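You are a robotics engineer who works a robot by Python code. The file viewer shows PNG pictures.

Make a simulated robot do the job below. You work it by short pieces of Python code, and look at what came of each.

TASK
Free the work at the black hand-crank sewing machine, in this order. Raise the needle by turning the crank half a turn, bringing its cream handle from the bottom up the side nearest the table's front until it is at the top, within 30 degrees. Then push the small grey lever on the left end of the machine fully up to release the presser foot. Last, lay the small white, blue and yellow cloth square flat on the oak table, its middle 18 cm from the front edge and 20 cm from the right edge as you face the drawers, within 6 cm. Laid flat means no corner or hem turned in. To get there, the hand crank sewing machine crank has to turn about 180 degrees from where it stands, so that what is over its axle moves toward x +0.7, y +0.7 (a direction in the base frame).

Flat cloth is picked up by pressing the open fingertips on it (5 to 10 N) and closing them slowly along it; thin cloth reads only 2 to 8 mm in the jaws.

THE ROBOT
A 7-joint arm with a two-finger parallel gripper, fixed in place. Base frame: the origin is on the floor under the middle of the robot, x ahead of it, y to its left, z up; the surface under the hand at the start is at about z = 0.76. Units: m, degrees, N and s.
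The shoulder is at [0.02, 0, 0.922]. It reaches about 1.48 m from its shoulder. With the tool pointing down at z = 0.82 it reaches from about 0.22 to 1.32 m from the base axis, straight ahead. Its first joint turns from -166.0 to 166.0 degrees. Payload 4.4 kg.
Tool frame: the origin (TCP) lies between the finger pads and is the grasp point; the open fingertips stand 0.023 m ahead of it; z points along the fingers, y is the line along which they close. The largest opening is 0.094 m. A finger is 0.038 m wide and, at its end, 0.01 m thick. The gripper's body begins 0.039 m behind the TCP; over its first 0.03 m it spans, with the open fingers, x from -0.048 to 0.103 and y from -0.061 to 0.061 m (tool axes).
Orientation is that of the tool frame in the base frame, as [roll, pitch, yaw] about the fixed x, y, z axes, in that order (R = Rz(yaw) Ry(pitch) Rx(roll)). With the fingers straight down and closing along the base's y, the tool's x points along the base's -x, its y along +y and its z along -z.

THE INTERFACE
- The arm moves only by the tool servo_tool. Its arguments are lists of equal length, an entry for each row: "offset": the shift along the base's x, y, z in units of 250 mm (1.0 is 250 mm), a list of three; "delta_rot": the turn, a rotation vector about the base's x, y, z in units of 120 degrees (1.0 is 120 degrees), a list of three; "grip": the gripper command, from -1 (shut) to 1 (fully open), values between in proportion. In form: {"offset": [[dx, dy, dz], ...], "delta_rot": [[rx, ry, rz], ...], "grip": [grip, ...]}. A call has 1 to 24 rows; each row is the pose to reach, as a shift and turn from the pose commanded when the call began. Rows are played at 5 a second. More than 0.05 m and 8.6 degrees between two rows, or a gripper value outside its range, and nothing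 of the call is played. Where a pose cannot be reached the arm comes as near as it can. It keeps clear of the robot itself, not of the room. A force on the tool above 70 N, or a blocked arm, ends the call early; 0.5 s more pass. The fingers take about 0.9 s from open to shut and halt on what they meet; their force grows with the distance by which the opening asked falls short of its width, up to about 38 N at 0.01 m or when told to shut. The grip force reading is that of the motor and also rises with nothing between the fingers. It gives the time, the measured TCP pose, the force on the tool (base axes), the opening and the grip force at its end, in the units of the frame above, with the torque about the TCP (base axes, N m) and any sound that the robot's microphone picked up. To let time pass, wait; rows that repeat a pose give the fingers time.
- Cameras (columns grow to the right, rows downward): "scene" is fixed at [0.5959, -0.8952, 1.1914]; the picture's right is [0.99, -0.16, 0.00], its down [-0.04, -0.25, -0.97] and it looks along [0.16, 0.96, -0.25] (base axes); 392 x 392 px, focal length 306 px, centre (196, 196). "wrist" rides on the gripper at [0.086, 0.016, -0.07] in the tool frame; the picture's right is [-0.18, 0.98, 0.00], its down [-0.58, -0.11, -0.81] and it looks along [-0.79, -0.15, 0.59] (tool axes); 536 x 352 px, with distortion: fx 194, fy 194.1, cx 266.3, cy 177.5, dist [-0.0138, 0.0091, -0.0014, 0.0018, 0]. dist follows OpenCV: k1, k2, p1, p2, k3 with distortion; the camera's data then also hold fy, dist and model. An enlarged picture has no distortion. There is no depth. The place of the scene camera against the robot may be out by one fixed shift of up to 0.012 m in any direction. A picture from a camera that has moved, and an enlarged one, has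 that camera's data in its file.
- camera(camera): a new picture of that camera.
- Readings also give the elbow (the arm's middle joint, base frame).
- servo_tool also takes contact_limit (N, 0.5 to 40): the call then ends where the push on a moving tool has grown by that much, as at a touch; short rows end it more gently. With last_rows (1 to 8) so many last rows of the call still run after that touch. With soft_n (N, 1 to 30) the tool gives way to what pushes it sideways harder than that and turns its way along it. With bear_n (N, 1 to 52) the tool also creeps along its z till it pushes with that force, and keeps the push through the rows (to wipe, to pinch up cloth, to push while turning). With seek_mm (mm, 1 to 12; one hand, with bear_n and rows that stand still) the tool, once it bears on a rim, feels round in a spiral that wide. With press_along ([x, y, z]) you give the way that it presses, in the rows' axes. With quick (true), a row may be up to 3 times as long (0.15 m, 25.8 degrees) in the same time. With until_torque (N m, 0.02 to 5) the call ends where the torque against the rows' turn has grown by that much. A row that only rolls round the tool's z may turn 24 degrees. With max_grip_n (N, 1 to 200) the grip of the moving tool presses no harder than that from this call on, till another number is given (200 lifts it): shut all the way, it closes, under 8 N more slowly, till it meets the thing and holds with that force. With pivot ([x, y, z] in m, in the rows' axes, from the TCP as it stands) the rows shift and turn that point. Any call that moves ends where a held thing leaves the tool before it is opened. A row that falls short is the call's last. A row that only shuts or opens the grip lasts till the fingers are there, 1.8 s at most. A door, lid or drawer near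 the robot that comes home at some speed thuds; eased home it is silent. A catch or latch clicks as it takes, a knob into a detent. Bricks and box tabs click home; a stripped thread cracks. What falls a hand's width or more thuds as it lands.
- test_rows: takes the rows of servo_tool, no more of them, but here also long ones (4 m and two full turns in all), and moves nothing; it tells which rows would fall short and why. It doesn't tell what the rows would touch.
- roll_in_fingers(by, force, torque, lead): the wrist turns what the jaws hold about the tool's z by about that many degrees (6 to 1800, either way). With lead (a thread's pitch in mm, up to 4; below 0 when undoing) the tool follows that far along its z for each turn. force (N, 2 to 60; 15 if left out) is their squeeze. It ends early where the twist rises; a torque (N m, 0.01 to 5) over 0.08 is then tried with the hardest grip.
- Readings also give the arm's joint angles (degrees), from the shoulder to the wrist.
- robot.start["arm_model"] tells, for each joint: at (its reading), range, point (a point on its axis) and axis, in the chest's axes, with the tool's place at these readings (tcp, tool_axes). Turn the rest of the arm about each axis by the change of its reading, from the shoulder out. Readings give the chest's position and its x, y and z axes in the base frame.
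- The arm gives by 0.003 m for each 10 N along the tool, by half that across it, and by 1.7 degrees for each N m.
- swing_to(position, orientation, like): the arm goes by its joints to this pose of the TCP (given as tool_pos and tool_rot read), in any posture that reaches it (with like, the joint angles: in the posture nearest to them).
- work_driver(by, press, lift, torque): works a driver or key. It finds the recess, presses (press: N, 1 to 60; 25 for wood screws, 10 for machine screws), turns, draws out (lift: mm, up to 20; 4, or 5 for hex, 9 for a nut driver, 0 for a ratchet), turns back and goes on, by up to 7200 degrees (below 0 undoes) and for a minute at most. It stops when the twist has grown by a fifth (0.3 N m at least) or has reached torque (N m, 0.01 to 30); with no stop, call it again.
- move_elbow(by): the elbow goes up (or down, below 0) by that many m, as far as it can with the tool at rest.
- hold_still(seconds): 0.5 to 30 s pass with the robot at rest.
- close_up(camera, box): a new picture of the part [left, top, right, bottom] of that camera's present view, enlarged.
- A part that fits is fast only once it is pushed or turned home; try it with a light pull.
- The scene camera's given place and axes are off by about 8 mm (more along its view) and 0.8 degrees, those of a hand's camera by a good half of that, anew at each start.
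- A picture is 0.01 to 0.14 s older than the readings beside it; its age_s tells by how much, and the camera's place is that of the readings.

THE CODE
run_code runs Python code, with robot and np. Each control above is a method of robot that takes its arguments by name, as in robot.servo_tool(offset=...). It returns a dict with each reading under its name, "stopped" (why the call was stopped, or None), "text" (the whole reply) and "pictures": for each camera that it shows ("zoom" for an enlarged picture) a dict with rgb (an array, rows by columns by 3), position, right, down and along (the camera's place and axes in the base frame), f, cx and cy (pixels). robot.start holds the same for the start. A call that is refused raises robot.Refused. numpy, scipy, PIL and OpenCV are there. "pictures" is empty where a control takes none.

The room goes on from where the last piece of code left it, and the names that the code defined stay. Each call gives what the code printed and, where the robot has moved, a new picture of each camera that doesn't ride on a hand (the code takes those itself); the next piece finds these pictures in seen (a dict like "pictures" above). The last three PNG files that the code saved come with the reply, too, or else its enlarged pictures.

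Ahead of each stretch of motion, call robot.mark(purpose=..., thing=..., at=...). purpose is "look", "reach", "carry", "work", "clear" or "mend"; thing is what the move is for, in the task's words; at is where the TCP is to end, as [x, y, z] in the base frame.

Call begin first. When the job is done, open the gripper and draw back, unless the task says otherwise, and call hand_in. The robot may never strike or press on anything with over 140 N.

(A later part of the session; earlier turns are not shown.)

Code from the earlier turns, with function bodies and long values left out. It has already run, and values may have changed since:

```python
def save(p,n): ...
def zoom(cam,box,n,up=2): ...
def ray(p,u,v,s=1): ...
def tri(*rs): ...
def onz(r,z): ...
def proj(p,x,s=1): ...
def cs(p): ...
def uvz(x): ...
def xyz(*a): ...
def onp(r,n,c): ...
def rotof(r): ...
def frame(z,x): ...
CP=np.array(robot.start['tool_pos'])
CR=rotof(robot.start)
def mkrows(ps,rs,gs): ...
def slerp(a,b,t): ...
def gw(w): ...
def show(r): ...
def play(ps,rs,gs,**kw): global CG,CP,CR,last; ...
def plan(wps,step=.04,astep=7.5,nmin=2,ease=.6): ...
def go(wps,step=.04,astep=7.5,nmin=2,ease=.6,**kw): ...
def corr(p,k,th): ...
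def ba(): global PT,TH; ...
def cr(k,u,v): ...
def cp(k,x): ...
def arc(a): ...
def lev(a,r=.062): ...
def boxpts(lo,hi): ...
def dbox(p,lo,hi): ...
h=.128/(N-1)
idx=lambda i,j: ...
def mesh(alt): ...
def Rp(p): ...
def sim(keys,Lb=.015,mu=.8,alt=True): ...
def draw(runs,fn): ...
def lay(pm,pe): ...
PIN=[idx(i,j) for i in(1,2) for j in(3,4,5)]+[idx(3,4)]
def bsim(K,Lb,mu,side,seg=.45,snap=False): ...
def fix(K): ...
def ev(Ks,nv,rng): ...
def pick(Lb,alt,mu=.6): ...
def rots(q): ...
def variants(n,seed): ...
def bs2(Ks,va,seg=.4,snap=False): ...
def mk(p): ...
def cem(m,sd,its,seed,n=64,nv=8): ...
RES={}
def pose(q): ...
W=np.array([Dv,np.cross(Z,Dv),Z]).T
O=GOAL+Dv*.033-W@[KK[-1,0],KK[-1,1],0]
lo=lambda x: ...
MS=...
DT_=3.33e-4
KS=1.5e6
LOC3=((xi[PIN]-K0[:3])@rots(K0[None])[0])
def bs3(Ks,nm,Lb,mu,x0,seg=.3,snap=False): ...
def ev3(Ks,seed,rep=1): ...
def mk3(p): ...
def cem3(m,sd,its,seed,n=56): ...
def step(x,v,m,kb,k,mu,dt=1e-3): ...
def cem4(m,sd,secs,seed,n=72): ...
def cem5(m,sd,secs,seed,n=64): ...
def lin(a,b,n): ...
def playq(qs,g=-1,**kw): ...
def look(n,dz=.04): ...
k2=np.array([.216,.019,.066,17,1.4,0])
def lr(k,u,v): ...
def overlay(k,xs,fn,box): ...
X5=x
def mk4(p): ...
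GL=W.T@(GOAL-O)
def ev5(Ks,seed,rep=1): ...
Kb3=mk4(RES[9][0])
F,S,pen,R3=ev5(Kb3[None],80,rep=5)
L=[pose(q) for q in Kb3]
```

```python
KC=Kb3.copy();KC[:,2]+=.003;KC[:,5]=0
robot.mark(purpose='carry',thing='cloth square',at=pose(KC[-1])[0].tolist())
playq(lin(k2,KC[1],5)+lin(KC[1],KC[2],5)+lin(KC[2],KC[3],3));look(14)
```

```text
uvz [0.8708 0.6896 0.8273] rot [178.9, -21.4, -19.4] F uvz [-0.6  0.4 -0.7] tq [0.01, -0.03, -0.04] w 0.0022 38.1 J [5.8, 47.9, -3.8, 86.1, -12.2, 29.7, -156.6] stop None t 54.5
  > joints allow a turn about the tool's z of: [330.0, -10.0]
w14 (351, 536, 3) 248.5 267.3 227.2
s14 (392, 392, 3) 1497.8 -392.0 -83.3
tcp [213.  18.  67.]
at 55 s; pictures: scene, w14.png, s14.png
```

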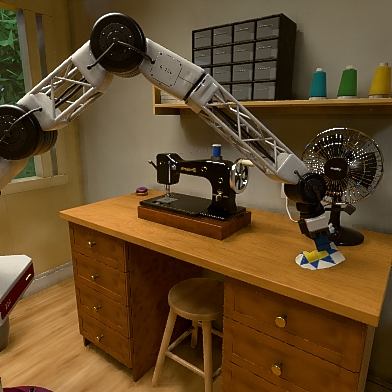

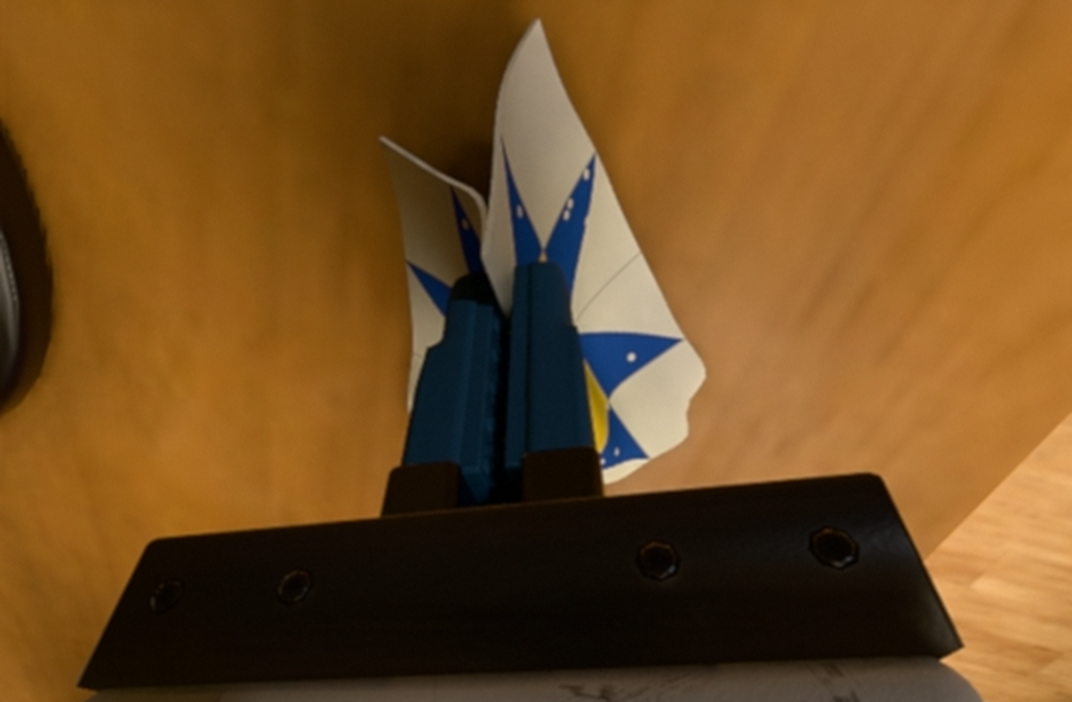

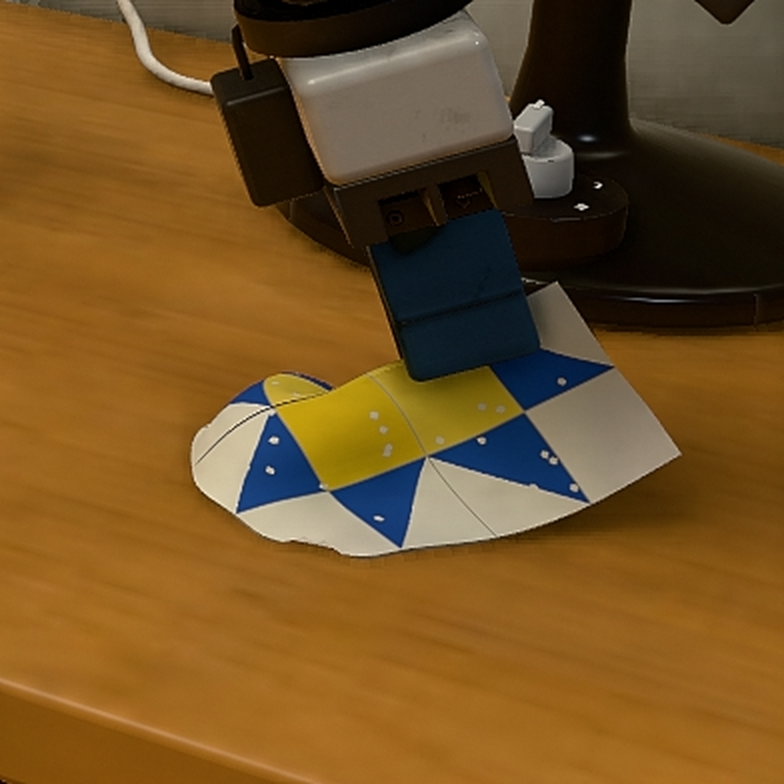

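```python
zoom('wrist',[180,40,340,190],'w14z');zoom('scene',[292,238,327,273],'s14z')
ob5={}
for q,a,b in [(0,(681,455),(538,19)),(18,(590,502),(597,151)),(36,(496,537),(640,253)),(54,(402,547),(684,339)),(56,(329,491),(609,401)),(38,(426,457),(577,332)),(74,(236,513),(650,459)),(4,(555,282),(481,256)),(2,(615,366),(501,135))]:
    x,e=tri(cr('s14',*a),cr('w14',*b));ob5[q]=lo(x);print(divmod(q,9),lo(x),e)
for a in[(381,137),(407,261),(411,355),(407,410)]: print([lo(onz(cr('w14',*a),z)) for z in(.76,.77,.78)])
print('far yellow corner',[lo(onz(cr('s14',264,381),z)) for z in(.77,.78,.79)],'ridge6',[lo(onz(cr('s14',275,408),z)) for z in(.77,.78,.79)])
```

```text
w14z (351, 536, 3) 452.4 283.5 321.5
s14z (392, 392, 3) 3423.6 -1075.2 -470.4
(0, 0) [282.   8.  23.] [0.0011, 0.0011]
(2, 0) [255.  -3.  10.] [0.0011, 0.0011]
(4, 0) [226. -14.   1.] [0.0007, 0.0007]
(6, 0) [197. -27.   1.] [0.0005, 0.0005]
(6, 2) [180.  -0.   5.] [0.0002, 0.0002]
(4, 2) [209.   8.  15.] [0.0008, 0.0008]
(8, 2) [151. -14.   1.] [0.0001, 0.0001]
(0, 4) [244.  22.  70.] [0.0014, 0.0014]
(0, 2) [262.  17.  46.] [0.0008, 0.0008]
[array([269.,  55.,   0.]), array([268.,  52.,  10.]), array([268.,  49.,  20.])]
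[array([236.,  58.,   0.]), array([237.,  55.,  10.]), array([239.,  52.,  20.])]
[array([205.,  66.,   0.]), array([209.,  63.,  10.]), array([212.,  59.,  20.])]
[array([184.,  75.,   0.]), array([189.,  70.,  10.]), array([194.,  66.,  20.])]
far yellow corner [array([169.,  67.,  10.]), array([165.,  44.,  20.]), array([161.,  21.,  30.])] ridge6 [array([170.,  46.,  10.]), array([166.,  24.,  20.]), array([162.,   2.,  30.])]
at 55 s; pictures: w14z.png, s14z.png
```

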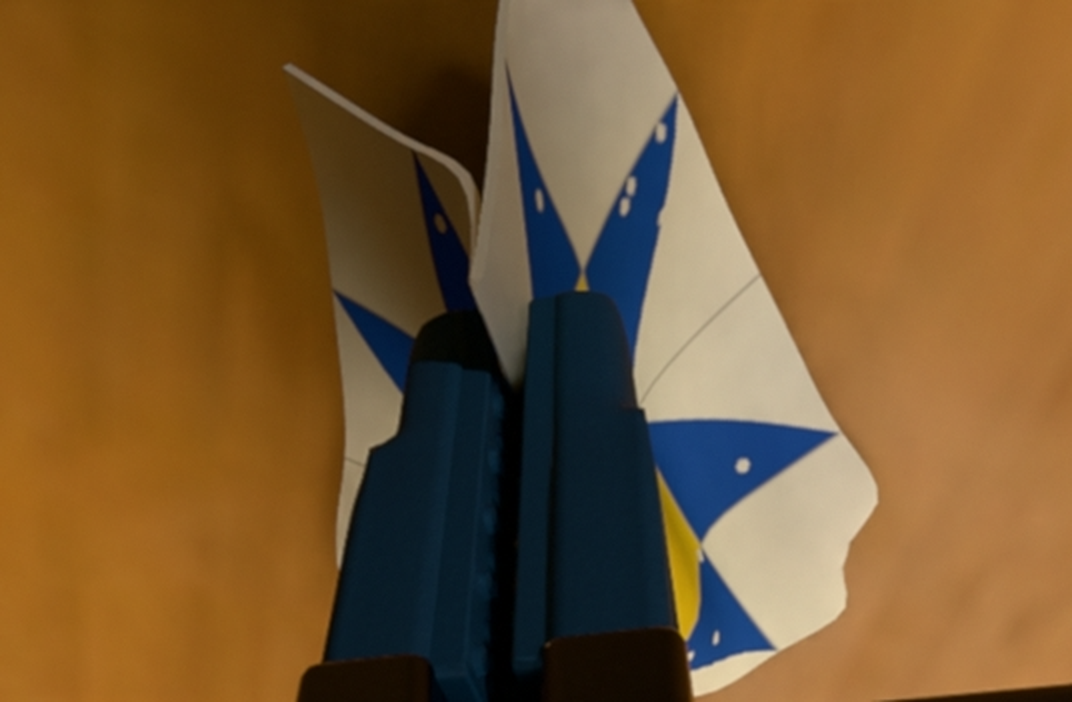

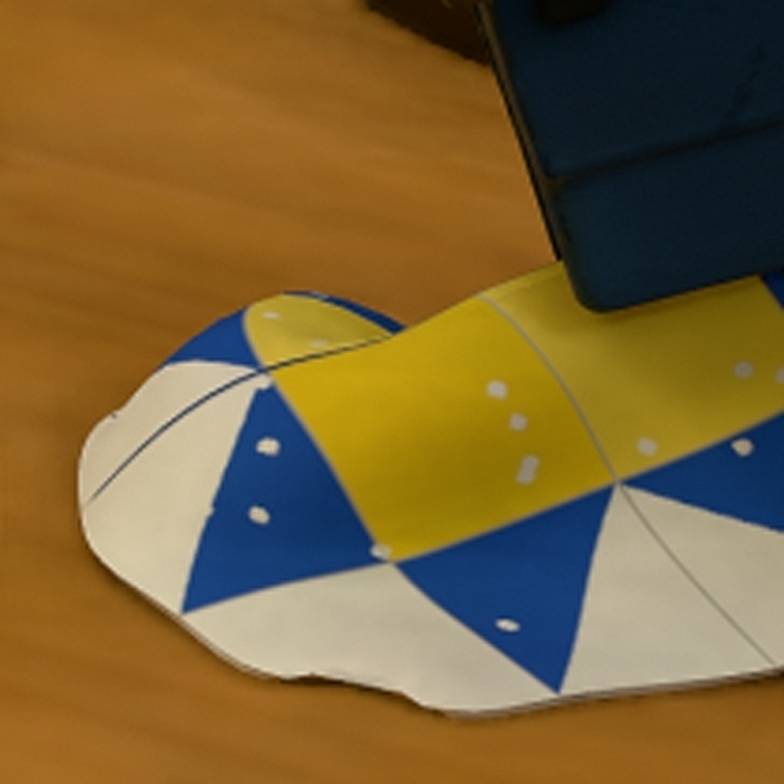

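```python
print([lo(onz(cr('s14z',115,416),z)) for z in(.76,.765,.77)],[lo(onz(cr('s14z',88,503),z)) for z in(.76,.765)])
for p in[(143,79,0),(150,78,0),(160,78,0),(175,78,0)]: print(p,cp('s14z',O+W@np.array(p)/1000),cp('w14z',O+W@np.array(p)/1000))
K0=np.array([.213,.018,.067,21.5,-1.2,0]);xp=K0[:3]+LOC3@rots(K0[None])[0].T
ray_ob={8:lr('w14z',285,67),6:lr('w14z',414,150),26:lr('w14z',333,290),44:lr('w14z',345,460),60:lr('s14z',247,308),58:lr('s14z',263,370),76:lr('s14z',88,503),78:lr('s14z',115,416)}
nm='a';Lb=np.array([.018,.019,.017,.019]*2);x=X5.copy();x00=x[PIN].copy();v=0*x;kb=Lb**3*9.81/h**2
for n in range(7500):
    xn=step(x,v,MS[nm],kb,KS,.9 if n>3000 else .1,DT_);xn[PIN]=x00+(xp[:,:,None]-x00)*min(1,n/500);a=np.clip((6000-n)/1500,0,1)
    if a>0:
        for q,t in ob5.items(): xn[q]+=a*.002*(t[:,None]/1000-xn[q])
        for q,(o,d) in ray_ob.items(): e=xn[q]-o[:,None];xn[q]-=a*.003*(e-d[:,None]*(d@e))
        xn[62]+=a*.001*(np.array([.175,.078,0])[:,None]-xn[62]);xn[60,2]+=a*.003*(.022-xn[60,2])
    v=(xn-x)/DT_;x=xn
for b in range(8): print(nm,b,round(float(np.mean([np.linalg.norm(x[q,:,b]*1000-t) for q,t in ob5.items()])),1),[int(1000*np.linalg.norm(np.cross(x[q,:,b]-o,d))) for q,(o,d) in ray_ob.items()],[(1000*x[q,:,b]).round().astype(int).tolist() for q in(8,26,44,62,80,78,60,72)])
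X6=x;overlay('s14z',[x[:,:,b] for b in range(8)],'ov2.png',(0,220,480,740))
```

```text
[array([150.,  49.,   0.]), array([148.,  38.,   5.]), array([146.,  27.,  10.])] [array([143.,  20.,   0.]), array([141.,   9.,   5.])]
(143, 79, 0) [ 40.988  323.0618] [370.1489 721.4731]
(150, 78, 0) [ 91.4623 330.0965] [365.6987 696.7985]
(160, 78, 0) [162.6866 336.0581] [352.8895 660.6229]
(175, 78, 0) [270.0134 345.0416] [332.3568 602.6343]
a 0 3.4 [10, 6, 12, 14, 22, 4, 3, 2] [[276, 41, 23], [248, 47, 9], [218, 55, 1], [188, 67, 0], [158, 77, 0], [147, 47, 0], [177, 37, 3], [174, -21, 0]]
a 1 3.2 [4, 2, 12, 9, 7, 4, 3, 7] [[268, 45, 18], [239, 43, 7], [209, 54, 3], [178, 62, 2], [148, 52, 0], [144, 50, 6], [173, 44, 16], [173, -20, 0]]
a 2 3.8 [12, 3, 4, 6, 12, 3, 3, 6] [[269, 37, 17], [241, 51, 12], [210, 58, 4], [178, 60, 1], [147, 53, 0], [145, 51, 3], [175, 44, 11], [173, -19, 0]]
a 3 3.2 [4, 2, 12, 10, 8, 4, 3, 8] [[268, 45, 18], [239, 43, 6], [209, 54, 3], [178, 62, 2], [148, 53, 0], [144, 50, 6], [173, 44, 16], [173, -20, 0]]
a 4 3.4 [10, 6, 12, 14, 22, 4, 3, 2] [[276, 41, 23], [248, 47, 9], [218, 55, 1], [188, 67, 0], [158, 77, 0], [147, 47, 0], [177, 37, 3], [174, -21, 0]]
a 5 3.3 [10, 5, 11, 13, 21, 4, 3, 2] [[276, 42, 23], [247, 47, 10], [218, 56, 1], [188, 67, 0], [157, 77, 0], [147, 46, 0], [177, 37, 3], [174, -21, 0]]
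a 6 3.4 [12, 6, 13, 15, 22, 4, 3, 2] [[276, 40, 22], [248, 46, 9], [218, 54, 0], [188, 66, 0], [158, 76, 0], [147, 46, 0], [178, 36, 3], [174, -21, 0]]
a 7 3.5 [4, 2, 13, 12, 11, 3, 3, 7] [[268, 45, 18], [239, 42, 6], [208, 52, 2], [177, 59, 0], [145, 56, 0], [144, 50, 5], [174, 44, 12], [173, -19, 0]]
at 55 s; pictures: ov2.png
```

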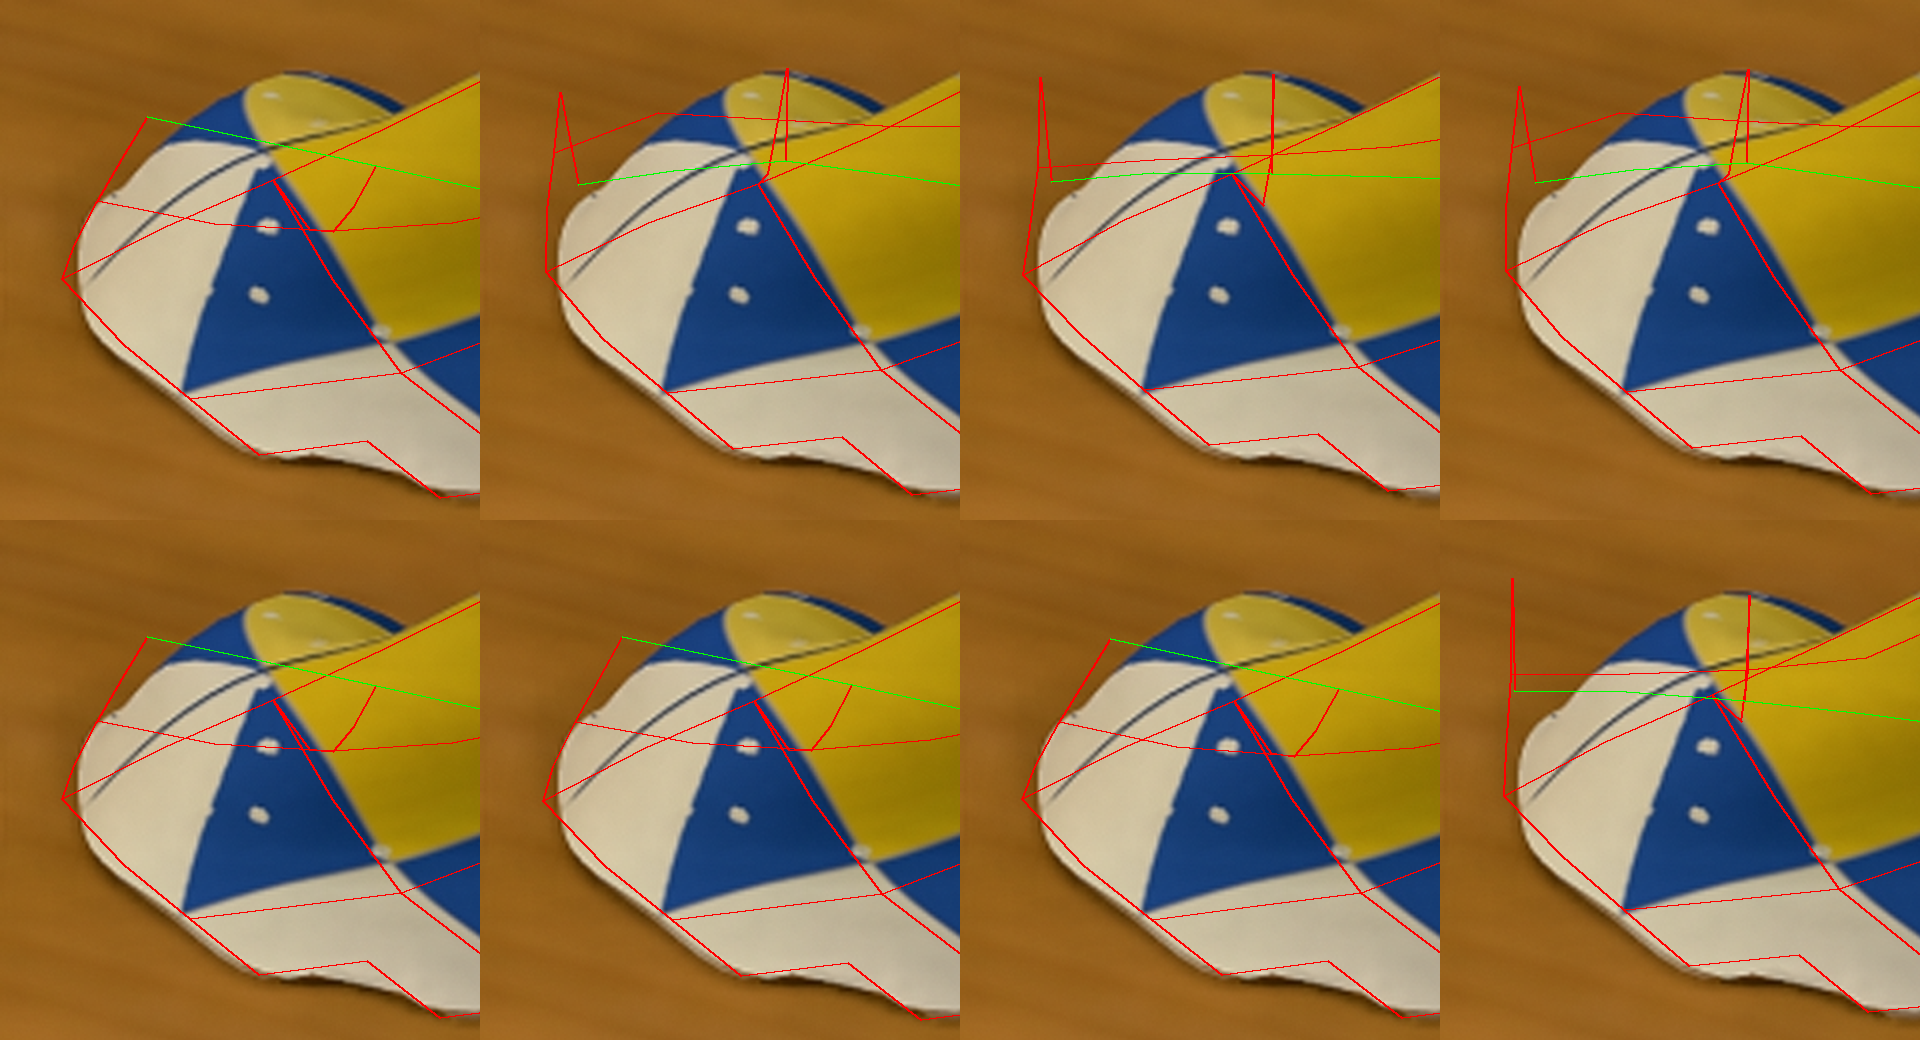

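```python
k4=np.array([.258,.006,.046,13,6,0])
playq(lin(KC[3],k4,5));look(15)
```

```text
uvz [0.9155 0.6973 0.8024] rot [-173.8, -13.0, -21.5] F uvz [ 0.1 -0.  -0.5] tq [0.0, 0.03, -0.03] w 0.0022 37.9 J [8.3, 53.7, -4.9, 77.9, 4.9, 39.4, -171.0] stop None t 56.1
  > joints allow a turn about the tool's z of: [340.0, 0.0]
w15 (351, 536, 3) 248.5 267.3 227.2
s15 (392, 392, 3) 1497.8 -465.5 -137.2
tcp [257.   6.  42.]
at 56 s; pictures: scene, w15.png, s15.png
```

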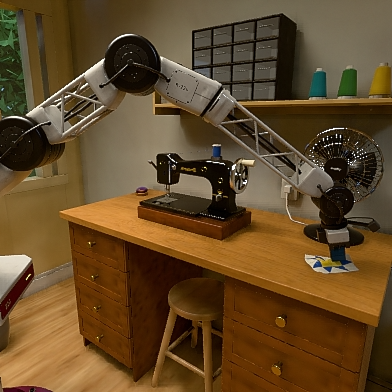

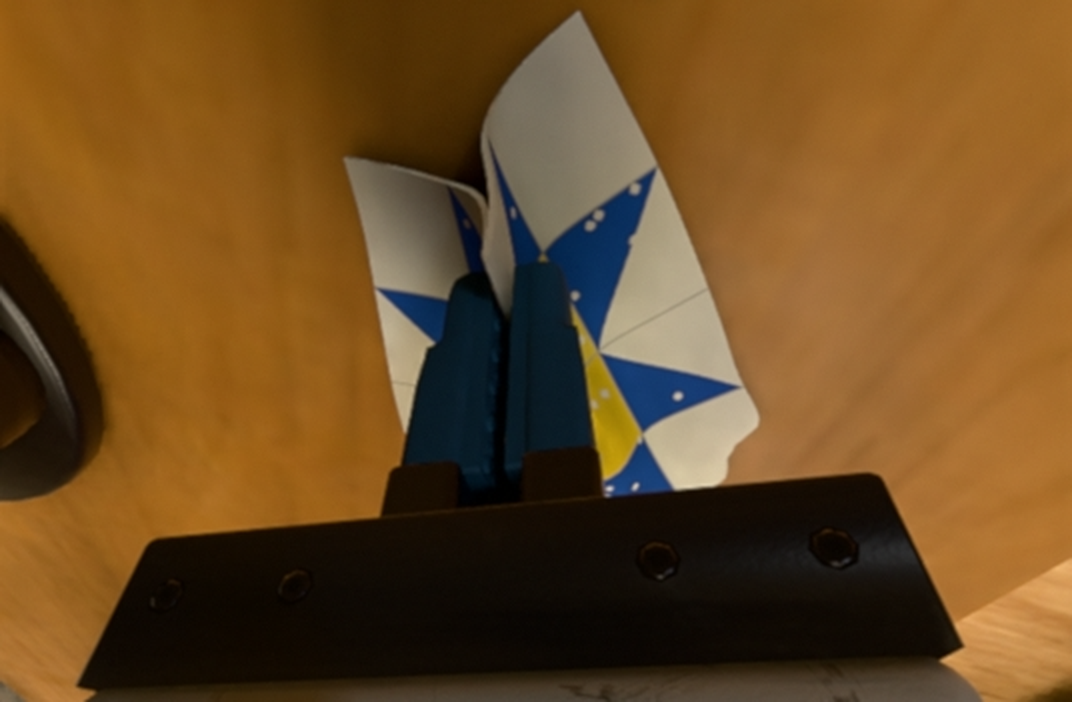

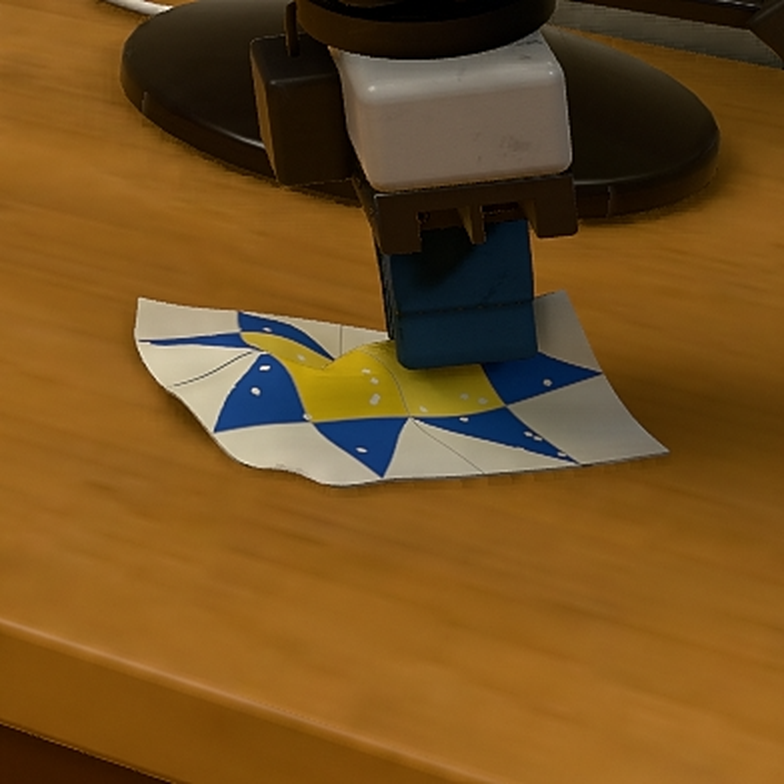

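```python
ob6={}
for q,a,b in [(0,(669,452),(579,11)),(18,(581,464),(657,166)),(36,(483,474),(707,289)),(54,(385,478),(742,387)),(56,(313,421),(643,434)),(38,(411,417),(600,349)),(4,(565,291),(481,256)),(2,(602,374),(489,138))]:
    x,e=tri(cr('s15',*a),cr('w15',*b));ob6[q]=lo(x);print(divmod(q,9),lo(x),e)
for q,k,a in[(8,'w15',(344,158)),(26,'w15',(375,289)),(44,'w15',(392,382)),(80,'s15',(139,298)),(62,'s15',(238,311)),(78,'s15',(136,341)),(74,'s15',(214,432))]: ob6[q]=lo(onz(cr(k,*a),.761));print(divmod(q,9),ob6[q])
K0=np.array([.257,.006,.042,13,6,0]);xp=K0[:3]+LOC3@rots(K0[None])[0].T
nm='a';Lb=np.array([.016,.017,.018,.019,.02,.017,.018,.019]);x=X6[:,:,[0,4,5,6]*2].copy();x00=x[PIN].copy();v=0*x;kb=Lb**3*9.81/h**2
for n in range(6000):
    xn=step(x,v,MS[nm],kb,KS,.8 if n>3000 else .1,DT_);xn[PIN]=x00+(xp[:,:,None]-x00)*min(1,n/1500);a=np.clip((4500-n)/1500,0,1)*min(1,n/1500)
    for q,t in ob6.items(): xn[q]+=a*.002*(t[:,None]/1000-xn[q])
    if n<4500: xn[72]+=.01*(xn[64]-[[0],[0],[.001]]-xn[72])
    v=(xn-x)/DT_;x=xn
for b in range(8): print(b,round(float(np.mean([np.linalg.norm(x[q,:,b]*1000-t) for q,t in ob6.items()])),1),[(1000*x[q,:,b]).round().astype(int).tolist() for q in(0,8,80,64,72)])
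X7=x;ENS={'a':(Lb,X7)};SEL={'a':[1,2,3]}
Ks=[];lab=[]
for pi in(-45,-25,-5):
 for ro in(-45,-25,0,25,45):
  for z in(.045,.065):
   for ya in(0,-25):
    q=np.array([.25,.006,z,pi,ro,ya]);Ks.append([K0,(K0+q)/2,q,q]);lab.append((pi,ro,z,ya))
r=bs3(np.array(Ks),'a',Lb[[1,3]],np.array([.6,.9]),X7[:,:,[1,3]],seg=.5);x=r[3][-2].reshape(81,3,len(Ks),2)
for i,l in enumerate(lab): print(l,(1000*x[[63,73],2,i]).round().astype(int).T.tolist(),(1000*np.linalg.norm(x[72,:,i]-x[64,:,i],axis=0)).round())
```

```text
(0, 0) [318.  -8.   0.] [0.0014, 0.0014]
(2, 0) [290. -22.   0.] [0.0012, 0.0012]
(4, 0) [260. -34.  -0.] [0.0012, 0.0012]
(6, 0) [230. -45.   1.] [0.0009, 0.0009]
(6, 2) [216. -16.   3.] [0.0011, 0.0011]
(4, 2) [246.  -5.   2.] [0.0014, 0.0014]
(0, 4) [289.  10.  40.] [0.0013, 0.0013]
(0, 2) [303.  11.  14.] [0.0012, 0.0012]
(0, 8) [304.  49.   1.]
(2, 8) [272.  55.   1.]
(4, 8) [242.  62.   1.]
(8, 8) [177.  69.   1.]
(6, 8) [207.  65.   1.]
(8, 6) [171.  35.   1.]
(8, 2) [185. -24.   1.]
0 6.2 [[318, -15, 0], [305, 49, 2], [178, 61, 4], [209, -36, 0], [209, -36, 0]]
1 4.2 [[318, -13, 0], [305, 47, 0], [178, 63, 2], [208, -34, 0], [208, -34, 0]]
2 3.3 [[316, -10, 0], [306, 48, 1], [179, 67, 0], [206, -37, 0], [206, -37, 0]]
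3 3.3 [[316, -10, 0], [306, 48, 1], [179, 66, 0], [206, -37, 0], [206, -37, 0]]
4 3.6 [[316, -10, 0], [306, 49, 4], [179, 66, 0], [206, -37, 0], [206, -37, 0]]
5 4.2 [[318, -13, 0], [305, 47, 0], [178, 63, 2], [208, -34, 0], [208, -34, 0]]
6 3.3 [[316, -10, 0], [306, 48, 1], [179, 67, 0], [206, -37, 0], [206, -37, 0]]
7 3.3 [[316, -10, 0], [306, 48, 1], [179, 66, 0], [206, -37, 0], [206, -37, 0]]
(-45, -45, 0.045, 0) [[0, 0], [0, 0]] [ 1. 22.]
(-45, -45, 0.045, -25) [[0, 0], [9, 0]] [ 0. 18.]
(-45, -45, 0.065, 0) [[0, 0], [0, 0]] [ 0. 21.]
(-45, -45, 0.065, -25) [[2, 0], [1, 0]] [ 5. 21.]
(-45, -25, 0.045, 0) [[0, 0], [2, 11]] [ 0. 16.]
(-45, -25, 0.045, -25) [[0, 0], [12, 7]] [ 0. 20.]
(-45, -25, 0.065, 0) [[0, 0], [4, 0]] [ 2. 22.]
(-45, -25, 0.065, -25) [[0, 0], [0, 0]] [ 1. 22.]
(-45, 0, 0.045, 0) [[0, 0], [3, 12]] [ 0. 23.]
(-45, 0, 0.045, -25) [[0, 0], [0, 7]] [1. 7.]
(-45, 0, 0.065, 0) [[0, 0], [0, 0]] [1. 5.]
(-45, 0, 0.065, -25) [[0, 0], [0, 0]] [ 0. 23.]
(-45, 25, 0.045, 0) [[0, 11], [11, 10]] [16. 21.]
(-45, 25, 0.045, -25) [[0, 0], [6, 5]] [ 9. 13.]
(-45, 25, 0.065, 0) [[2, 11], [1, 9]] [21. 21.]
(-45, 25, 0.065, -25) [[2, 6], [4, 11]] [18. 20.]
(-45, 45, 0.045, 0) [[0, 0], [0, 3]] [1. 2.]
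(-45, 45, 0.045, -25) [[0, 3], [0, 3]] [1. 2.]
(-45, 45, 0.065, 0) [[0, 15], [0, 16]] [22. 23.]
(-45, 45, 0.065, -25) [[0, 11], [0, 9]] [17. 15.]
(-25, -45, 0.045, 0) [[0, 5], [10, 5]] [11. 20.]
(-25, -45, 0.045, -25) [[0, 0], [0, 0]] [3. 5.]
(-25, -45, 0.065, 0) [[0, 0], [12, 7]] [ 1. 21.]
(-25, -45, 0.065, -25) [[4, 1], [13, 6]] [18. 21.]
(-25, -25, 0.045, 0) [[0, 0], [1, 5]] [ 0. 10.]
(-25, -25, 0.045, -25) [[0, 0], [0, 0]] [0. 6.]
(-25, -25, 0.065, 0) [[0, 0], [13, 4]] [ 1. 21.]
(-25, -25, 0.065, -25) [[0, 0], [12, 3]] [ 0. 21.]
(-25, 0, 0.045, 0) [[0, 0], [4, 9]] [ 2. 15.]
(-25, 0, 0.045, -25) [[0, 0], [0, 2]] [0. 1.]
(-25, 0, 0.065, 0) [[0, 0], [0, 0]] [0. 4.]
(-25, 0, 0.065, -25) [[0, 0], [6, 9]] [ 0. 18.]
(-25, 25, 0.045, 0) [[0, 0], [0, 7]] [ 9. 11.]
(-25, 25, 0.045, -25) [[0, 0], [0, 0]] [8. 7.]
(-25, 25, 0.065, 0) [[0, 0], [0, 2]] [ 3. 10.]
(-25, 25, 0.065, -25) [[0, 0], [0, 0]] [5. 4.]
(-25, 45, 0.045, 0) [[0, 0], [0, 0]] [0. 0.]
(-25, 45, 0.045, -25) [[0, 0], [0, 1]] [0. 0.]
(-25, 45, 0.065, 0) [[0, 6], [0, 7]] [ 8. 12.]
(-25, 45, 0.065, -25) [[0, 0], [0, 0]] [1. 4.]
(-5, -45, 0.045, 0) [[0, 0], [0, 0]] [0. 0.]
(-5, -45, 0.045, -25) [[0, 0], [0, 2]] [0. 3.]
(-5, -45, 0.065, 0) [[0, 2], [0, 4]] [3. 6.]
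(-5, -45, 0.065, -25) [[0, 5], [7, 5]] [12. 18.]
(-5, -25, 0.045, 0) [[0, 0], [0, 0]] [0. 0.]
(-5, -25, 0.045, -25) [[0, 0], [0, 0]] [0. 0.]
(-5, -25, 0.065, 0) [[0, 0], [0, 1]] [1. 4.]
(-5, -25, 0.065, -25) [[0, 3], [6, 1]] [11. 15.]
(-5, 0, 0.045, 0) [[0, 0], [0, 0]] [0. 0.]
(-5, 0, 0.045, -25) [[0, 0], [0, 0]] [0. 0.]
(-5, 0, 0.065, 0) [[0, 0], [0, 0]] [0. 0.]
(-5, 0, 0.065, -25) [[0, 0], [0, 2]] [0. 8.]
(-5, 25, 0.045, 0) [[0, 0], [0, 0]] [0. 0.]
(-5, 25, 0.045, -25) [[0, 0], [0, 0]] [0. 0.]
(-5, 25, 0.065, 0) [[0, 0], [0, 0]] [0. 0.]
(-5, 25, 0.065, -25) [[0, 0], [0, 0]] [1. 3.]
(-5, 45, 0.045, 0) [[0, 0], [0, 0]] [0. 0.]
(-5, 45, 0.045, -25) [[0, 0], [0, 0]] [0. 0.]
(-5, 45, 0.065, 0) [[0, 0], [0, 0]] [0. 0.]
(-5, 45, 0.065, -25) [[0, 0], [0, 0]] [0. 2.]
at 56 s; pictures: none, as the robot has not moved
```

```python
k5=np.array([.234,.018,.036,-8,0,-3])
robot.mark(purpose='carry',thing='cloth square',at=pose(k5-[0,0,.008,0,0,0])[0].tolist())
playq(lin(k4,k5,4))
playq(lin(k5,k5-[0,0,.012,0,0,0],4),contact_limit=2.5)
ws=[0,0]+list(np.linspace(.008,.044,8))
play([CP]*len(ws),[CR]*len(ws),[gw(w) for w in ws],bear_n=3,press_along=[0,0,-1]);look(16,.02)
```

```text
uvz [0.8889 0.6973 0.793 ] rot [180.0, 8.3, -22.9] F uvz [-0.3  0.   1.4] tq [0.01, 0.02, 0.0] w 0.0022 38.1 J [7.4, 58.3, -5.9, 70.6, 2.5, 65.0, -165.7] stop None t 57.4
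  > joints allow a turn about the tool's z of: [330.0, 0.0]
uvz [0.8891 0.6976 0.7895] rot [180.0, 8.3, -22.9] F uvz [-0.   0.1  0.6] tq [-0.03, -0.02, -0.04] w 0.0022 38.3 J [7.4, 58.5, -5.7, 70.6, 2.5, 64.7, -165.7] stop stopped in row 4: the force on the tool changed by as much as was asked; the commanded pose now lies on the row's line, as far along as the tool got t 58.6
  > joints allow a turn about the tool's z of: [330.0, 0.0]
  > stopped in row 4: the force on the tool changed by as much as was asked; the commanded pose now lies on the row's line, as far along as the tool got
uvz [0.8893 0.6977 0.7871] rot [-179.9, 8.0, -22.9] F uvz [0.4 0.3 4. ] tq [-0.03, -0.05, 0.04] w 0.0439 0.1 J [7.4, 58.4, -5.6, 70.7, 2.4, 64.3, -165.7] stop None t 61.5
  > mean force: [-0.11, 0.07, 2.27]
  > joints allow a turn about the tool's z of: [330.0, 0.0]
w16 (351, 536, 3) 248.5 267.3 227.2
s16 (392, 392, 3) 1497.8 -421.4 -122.5
tcp [233.  18.  27.]
at 62 s; pictures: scene, w16.png, s16.png
```

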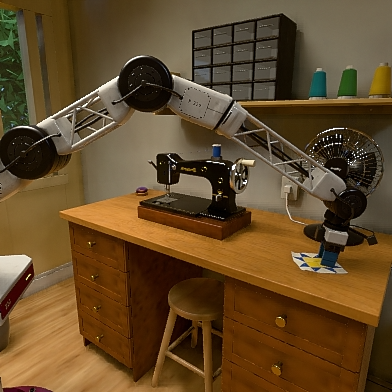

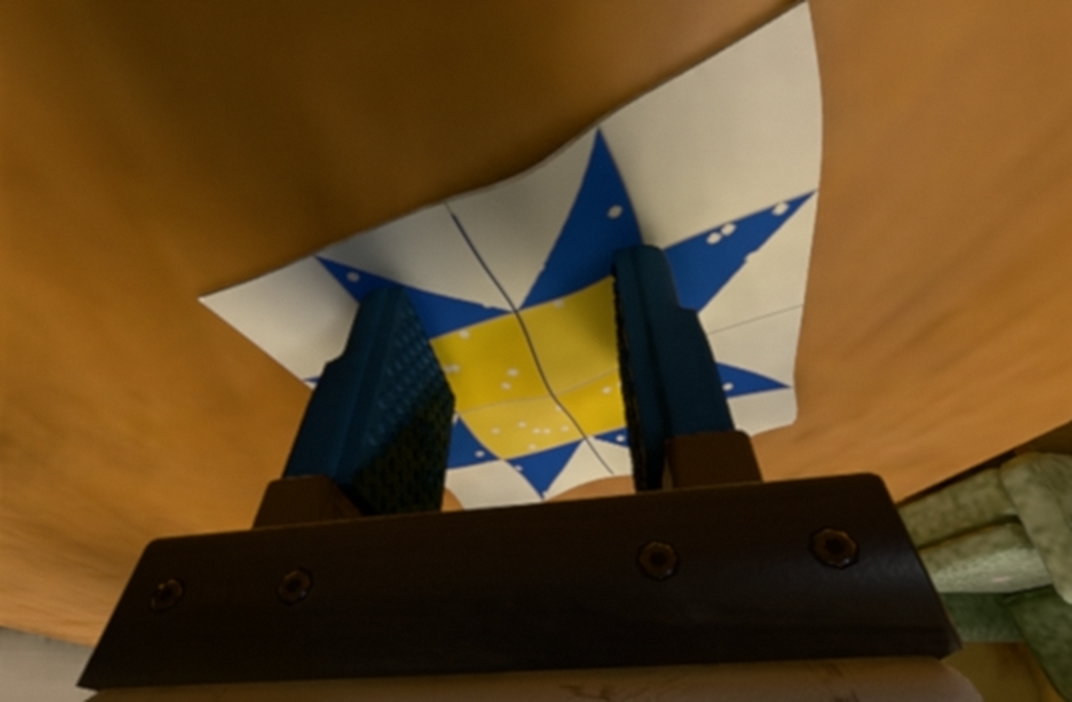

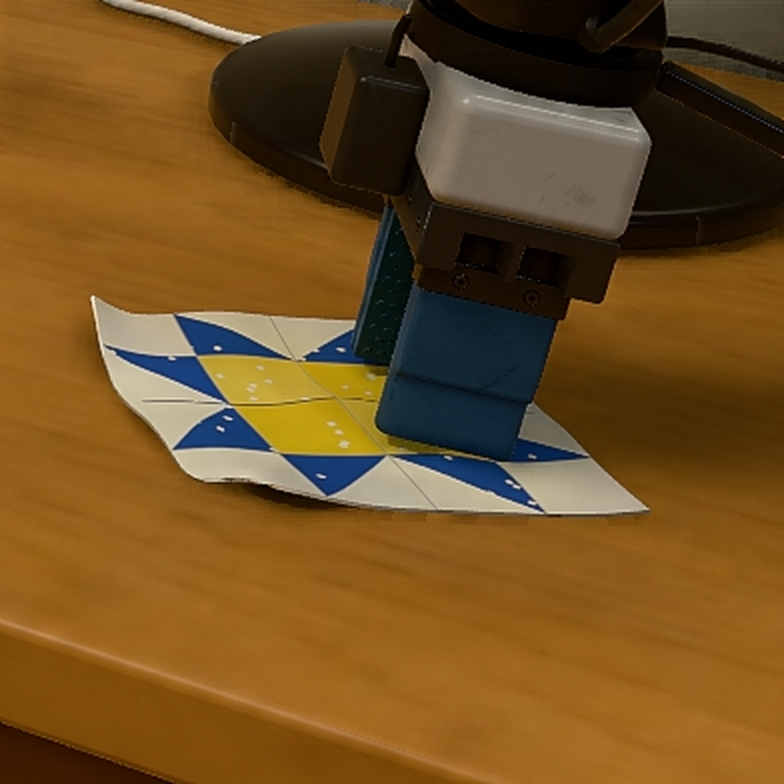

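```python
zoom('scene',[288,245,328,285],'s16z')
for n,a in [('00',(649,510)),('20',(546,513)),('40',(437,509)),('60',(328,496)),('82',(173,449)),('84',(128,402)),('88',(91,297)),('44',(335,399)),('62',(272,451))]: x=onz(cr('s16',*a),.761);print(n,lo(x),uvz(x))
print(GL)
```

```text
s16z (392, 392, 3) 2995.6 -901.6 -480.2
00 [280. -34.   1.] [0.9534 0.6699 0.761 ]
20 [250. -42.   1.] [0.9295 0.6501 0.761 ]
40 [219. -46.   1.] [0.9034 0.6336 0.761 ]
60 [189. -44.   1.] [0.8756 0.6226 0.761 ]
82 [148. -23.   1.] [0.8295 0.6245 0.761 ]
84 [139.   6.   1.] [0.8082 0.6471 0.761 ]
88 [135.  84.   1.] [0.7724 0.7163 0.761 ]
44 [203.  22.   1.] [0.8599 0.688  0.761 ]
62 [178. -18.   1.] [0.8541 0.6411 0.761 ]
[0.1881 0.0184 0.    ]
at 62 s; pictures: s16z.png
```

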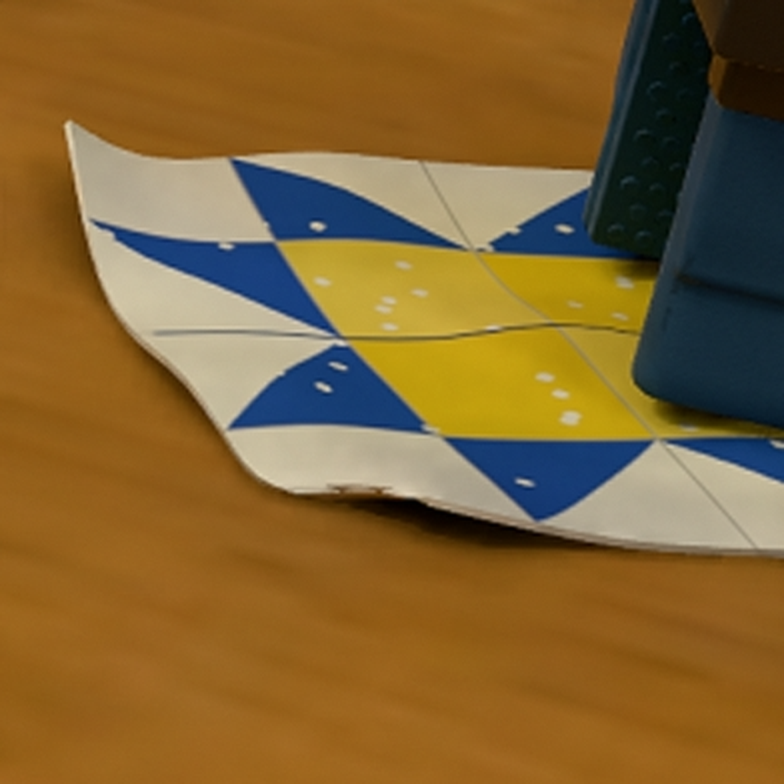

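```python
ph,rh=pose([.183,-.012,.055,-4,0,-130]);pm_,rm=pose([.228,.014,.052,-7,0,-18])
robot.mark(purpose='mend',thing='turned-in corner of the cloth square',at=pose([.183,-.012,.026,-4,0,-130])[0].tolist())
go([(CP+[0,0,.014],CR,gw(.044)),(pm_,rm,gw(.044)),(ph,rh,gw(.05))],step=.008,astep=7.6,ease=.2)
look(17,.045)
```

```text
uvz [0.8568 0.6495 0.8134] rot [179.6, 4.4, -150.5] F uvz [ 0.6  0.3 -0.4] tq [0.02, 0.01, 0.03] w 0.0502 0.0 J [8.5, 47.3, -0.2, 81.9, 3.9, 47.8, -40.7] stop None t 66.1
  > joints allow a turn about the tool's z of: [210.0, -130.0]
w17 (351, 536, 3) 248.5 267.3 227.2
s17 (392, 392, 3) 1497.8 -343.0 -132.3
tcp [184. -12.  53.]
at 66 s; pictures: scene, w17.png, s17.png
```

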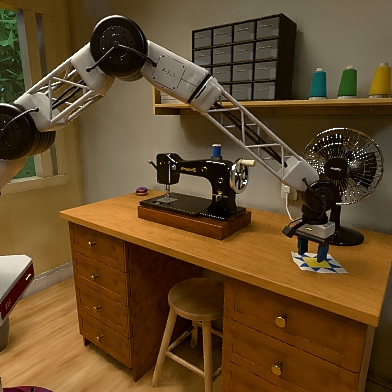

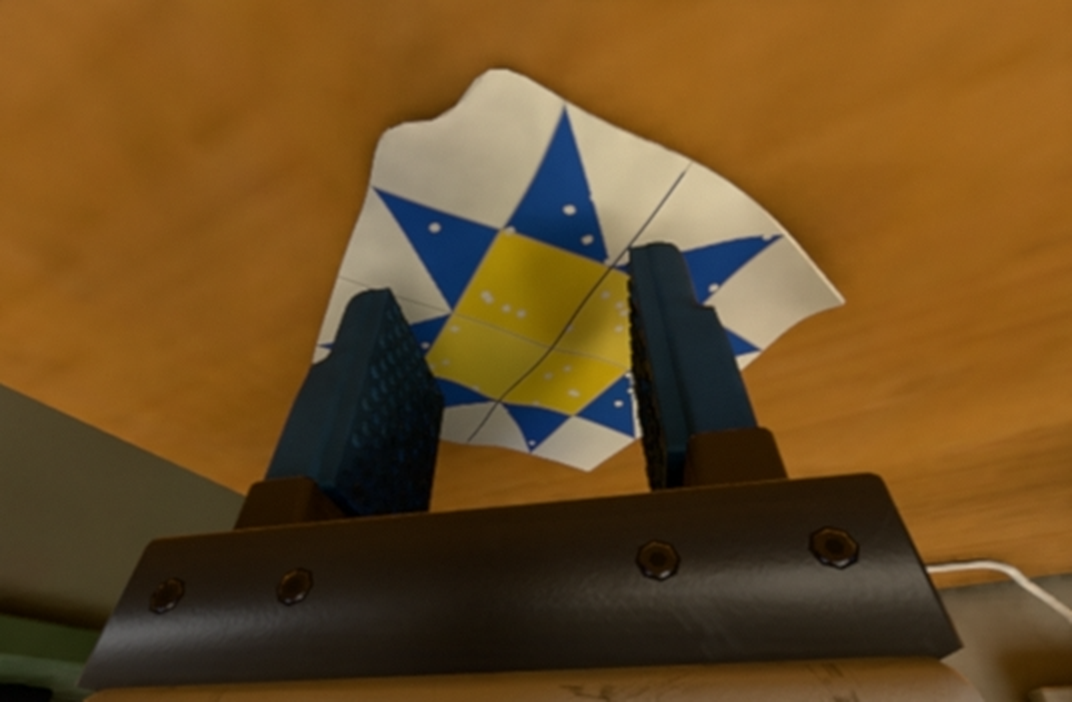

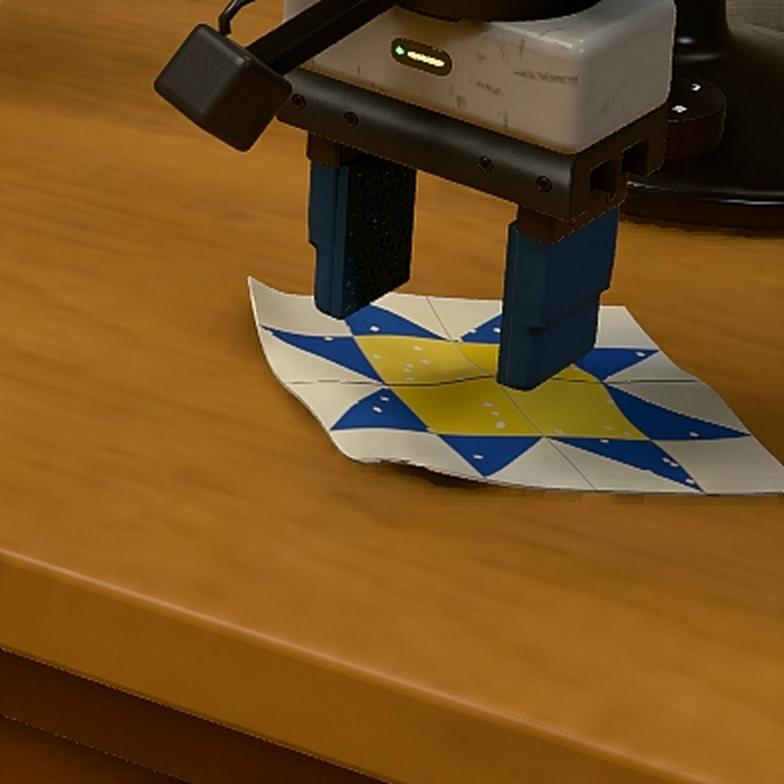

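```python
ob7={}
for q,a,b in [((6,0),(485,477),(372,186)),((8,2),(330,430),(566,104)),((6,2),(431,433),(501,229)),((4,2),(544,436),(452,312)),((6,4),(387,383),(610,265)),((4,4),(493,378),(553,348)),((8,6),(260,325),(785,235)),((8,8),(248,277),(845,301)),((4,0),(594,490),(339,276)),((2,0),(703,493),(316,345)),((0,8),(625,307),(589,471)),((0,6),(659,351),(531,452)),((8,4),(286,383),(690,166))]:
    x,e=tri(cr('s17',*a),cr('w17',*b));ob7[q]=x;print(q,lo(x),e)
print(lo(onz(cr('w17',385,130),.763)),lo(onz(cr('w17',495,68),.763)))
zoom('wrist',[180,10,340,115],'w17z');zoom('scene',[288,240,352,285],'s17z');
```

```text
(6, 0) [188. -51.   4.] [0.0, 0.0]
(8, 2) [148. -27.   3.] [0.0001, 0.0001]
(6, 2) [178. -21.   2.] [0.0008, 0.0008]
(4, 2) [211. -16.   2.] [0.0002, 0.0002]
(6, 4) [169.   9.   3.] [0.0001, 0.0001]
(4, 4) [202.  17.   4.] [0.0002, 0.0002]
(8, 6) [134.  35.   7.] [0.0001, 0.0001]
(8, 8) [133.  66.   9.] [0.0001, 0.0001]
(4, 0) [219. -48.   2.] [0.0004, 0.0004]
(2, 0) [250. -44.   2.] [0.0004, 0.0004]
(0, 8) [256.  87.   1.] [0.0005, 0.0005]
(0, 6) [259.  54.   1.] [0.0005, 0.0005]
(8, 4) [139.   4.   2.] [0.0003, 0.0003]
[175. -54.   3.] [152. -42.   3.]
w17z (351, 536, 3) 646.1 290.1 558.9
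s17z (392, 392, 3) 1872.3 -563.5 -211.3
at 66 s; pictures: w17z.png, s17z.png
```

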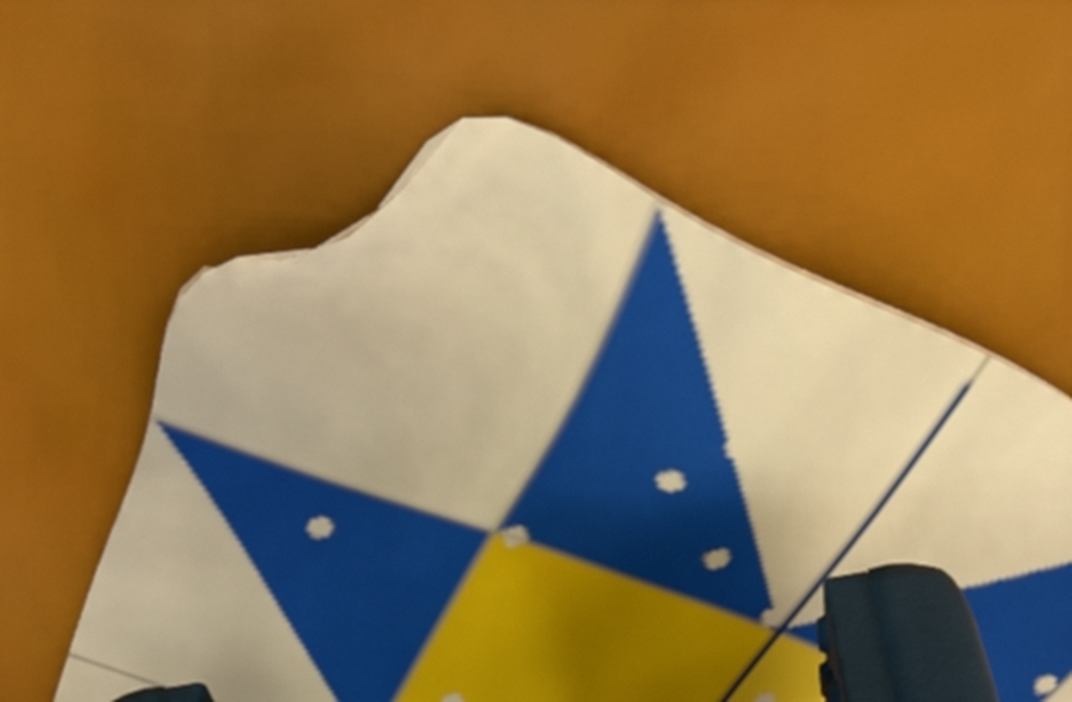

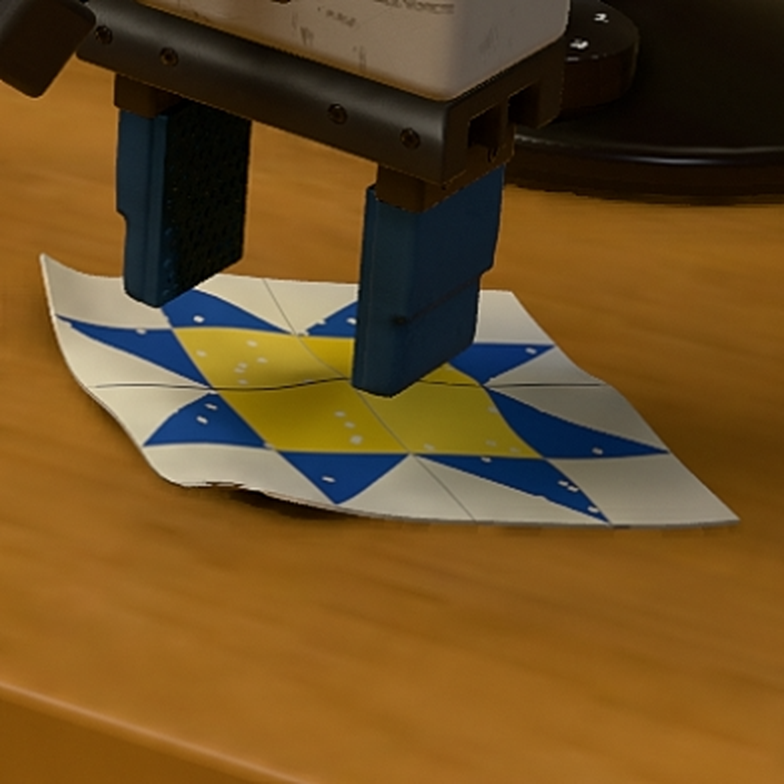

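```python
qa=np.array([.183,-.012,.055,-4,0,-130]);qb=np.array([.184,-.017,.034,-2,0,-125])
robot.mark(purpose='mend',thing='turned-in corner of the cloth square',at=pose(qb-[0,0,.009,0,0,0])[0].tolist())
playq(lin(qa,qb,3)+lin(qb,qb-[0,0,.013,0,0,0],3),g=gw(.05),contact_limit=2.5)
ws=[.05,.05]+list(np.linspace(.046,.02,7))
play([CP]*len(ws),[CR]*len(ws),[gw(w) for w in ws],bear_n=6,press_along=[0,0,-1]);look(18,.02)
```

```text
uvz [0.8589 0.6459 0.7852] rot [-180.0, 2.4, -145.0] F uvz [-0.8  0.6  2. ] tq [-0.02, 0.06, 0.0] w 0.0502 0.1 J [8.5, 48.7, 0.6, 81.1, 2.1, 47.9, -44.8] stop stopped in row 6: the force on the tool changed by as much as was asked; the commanded pose now lies on the row's line, as far along as the tool got t 68.2
  > joints allow a turn about the tool's z of: [210.0, -120.0]
  > stopped in row 6: the force on the tool changed by as much as was asked; the commanded pose now lies on the row's line, as far along as the tool got
uvz [0.8593 0.6459 0.785 ] rot [180.0, 2.1, -145.2] F uvz [-0.3  0.4  5.4] tq [-0.02, 0.07, 0.02] w 0.0195 0.6 J [8.5, 48.7, 0.6, 80.9, 1.9, 48.2, -44.6] stop None t 71.8
  > mean force: [-0.56, 0.17, 5.83]
  > joints allow a turn about the tool's z of: [210.0, -120.0]
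w18 (351, 536, 3) 248.5 267.3 227.2
s18 (392, 392, 3) 1497.8 -347.9 -142.1
tcp [184. -16.  25.]
at 72 s; pictures: scene, w18.png, s18.png
```

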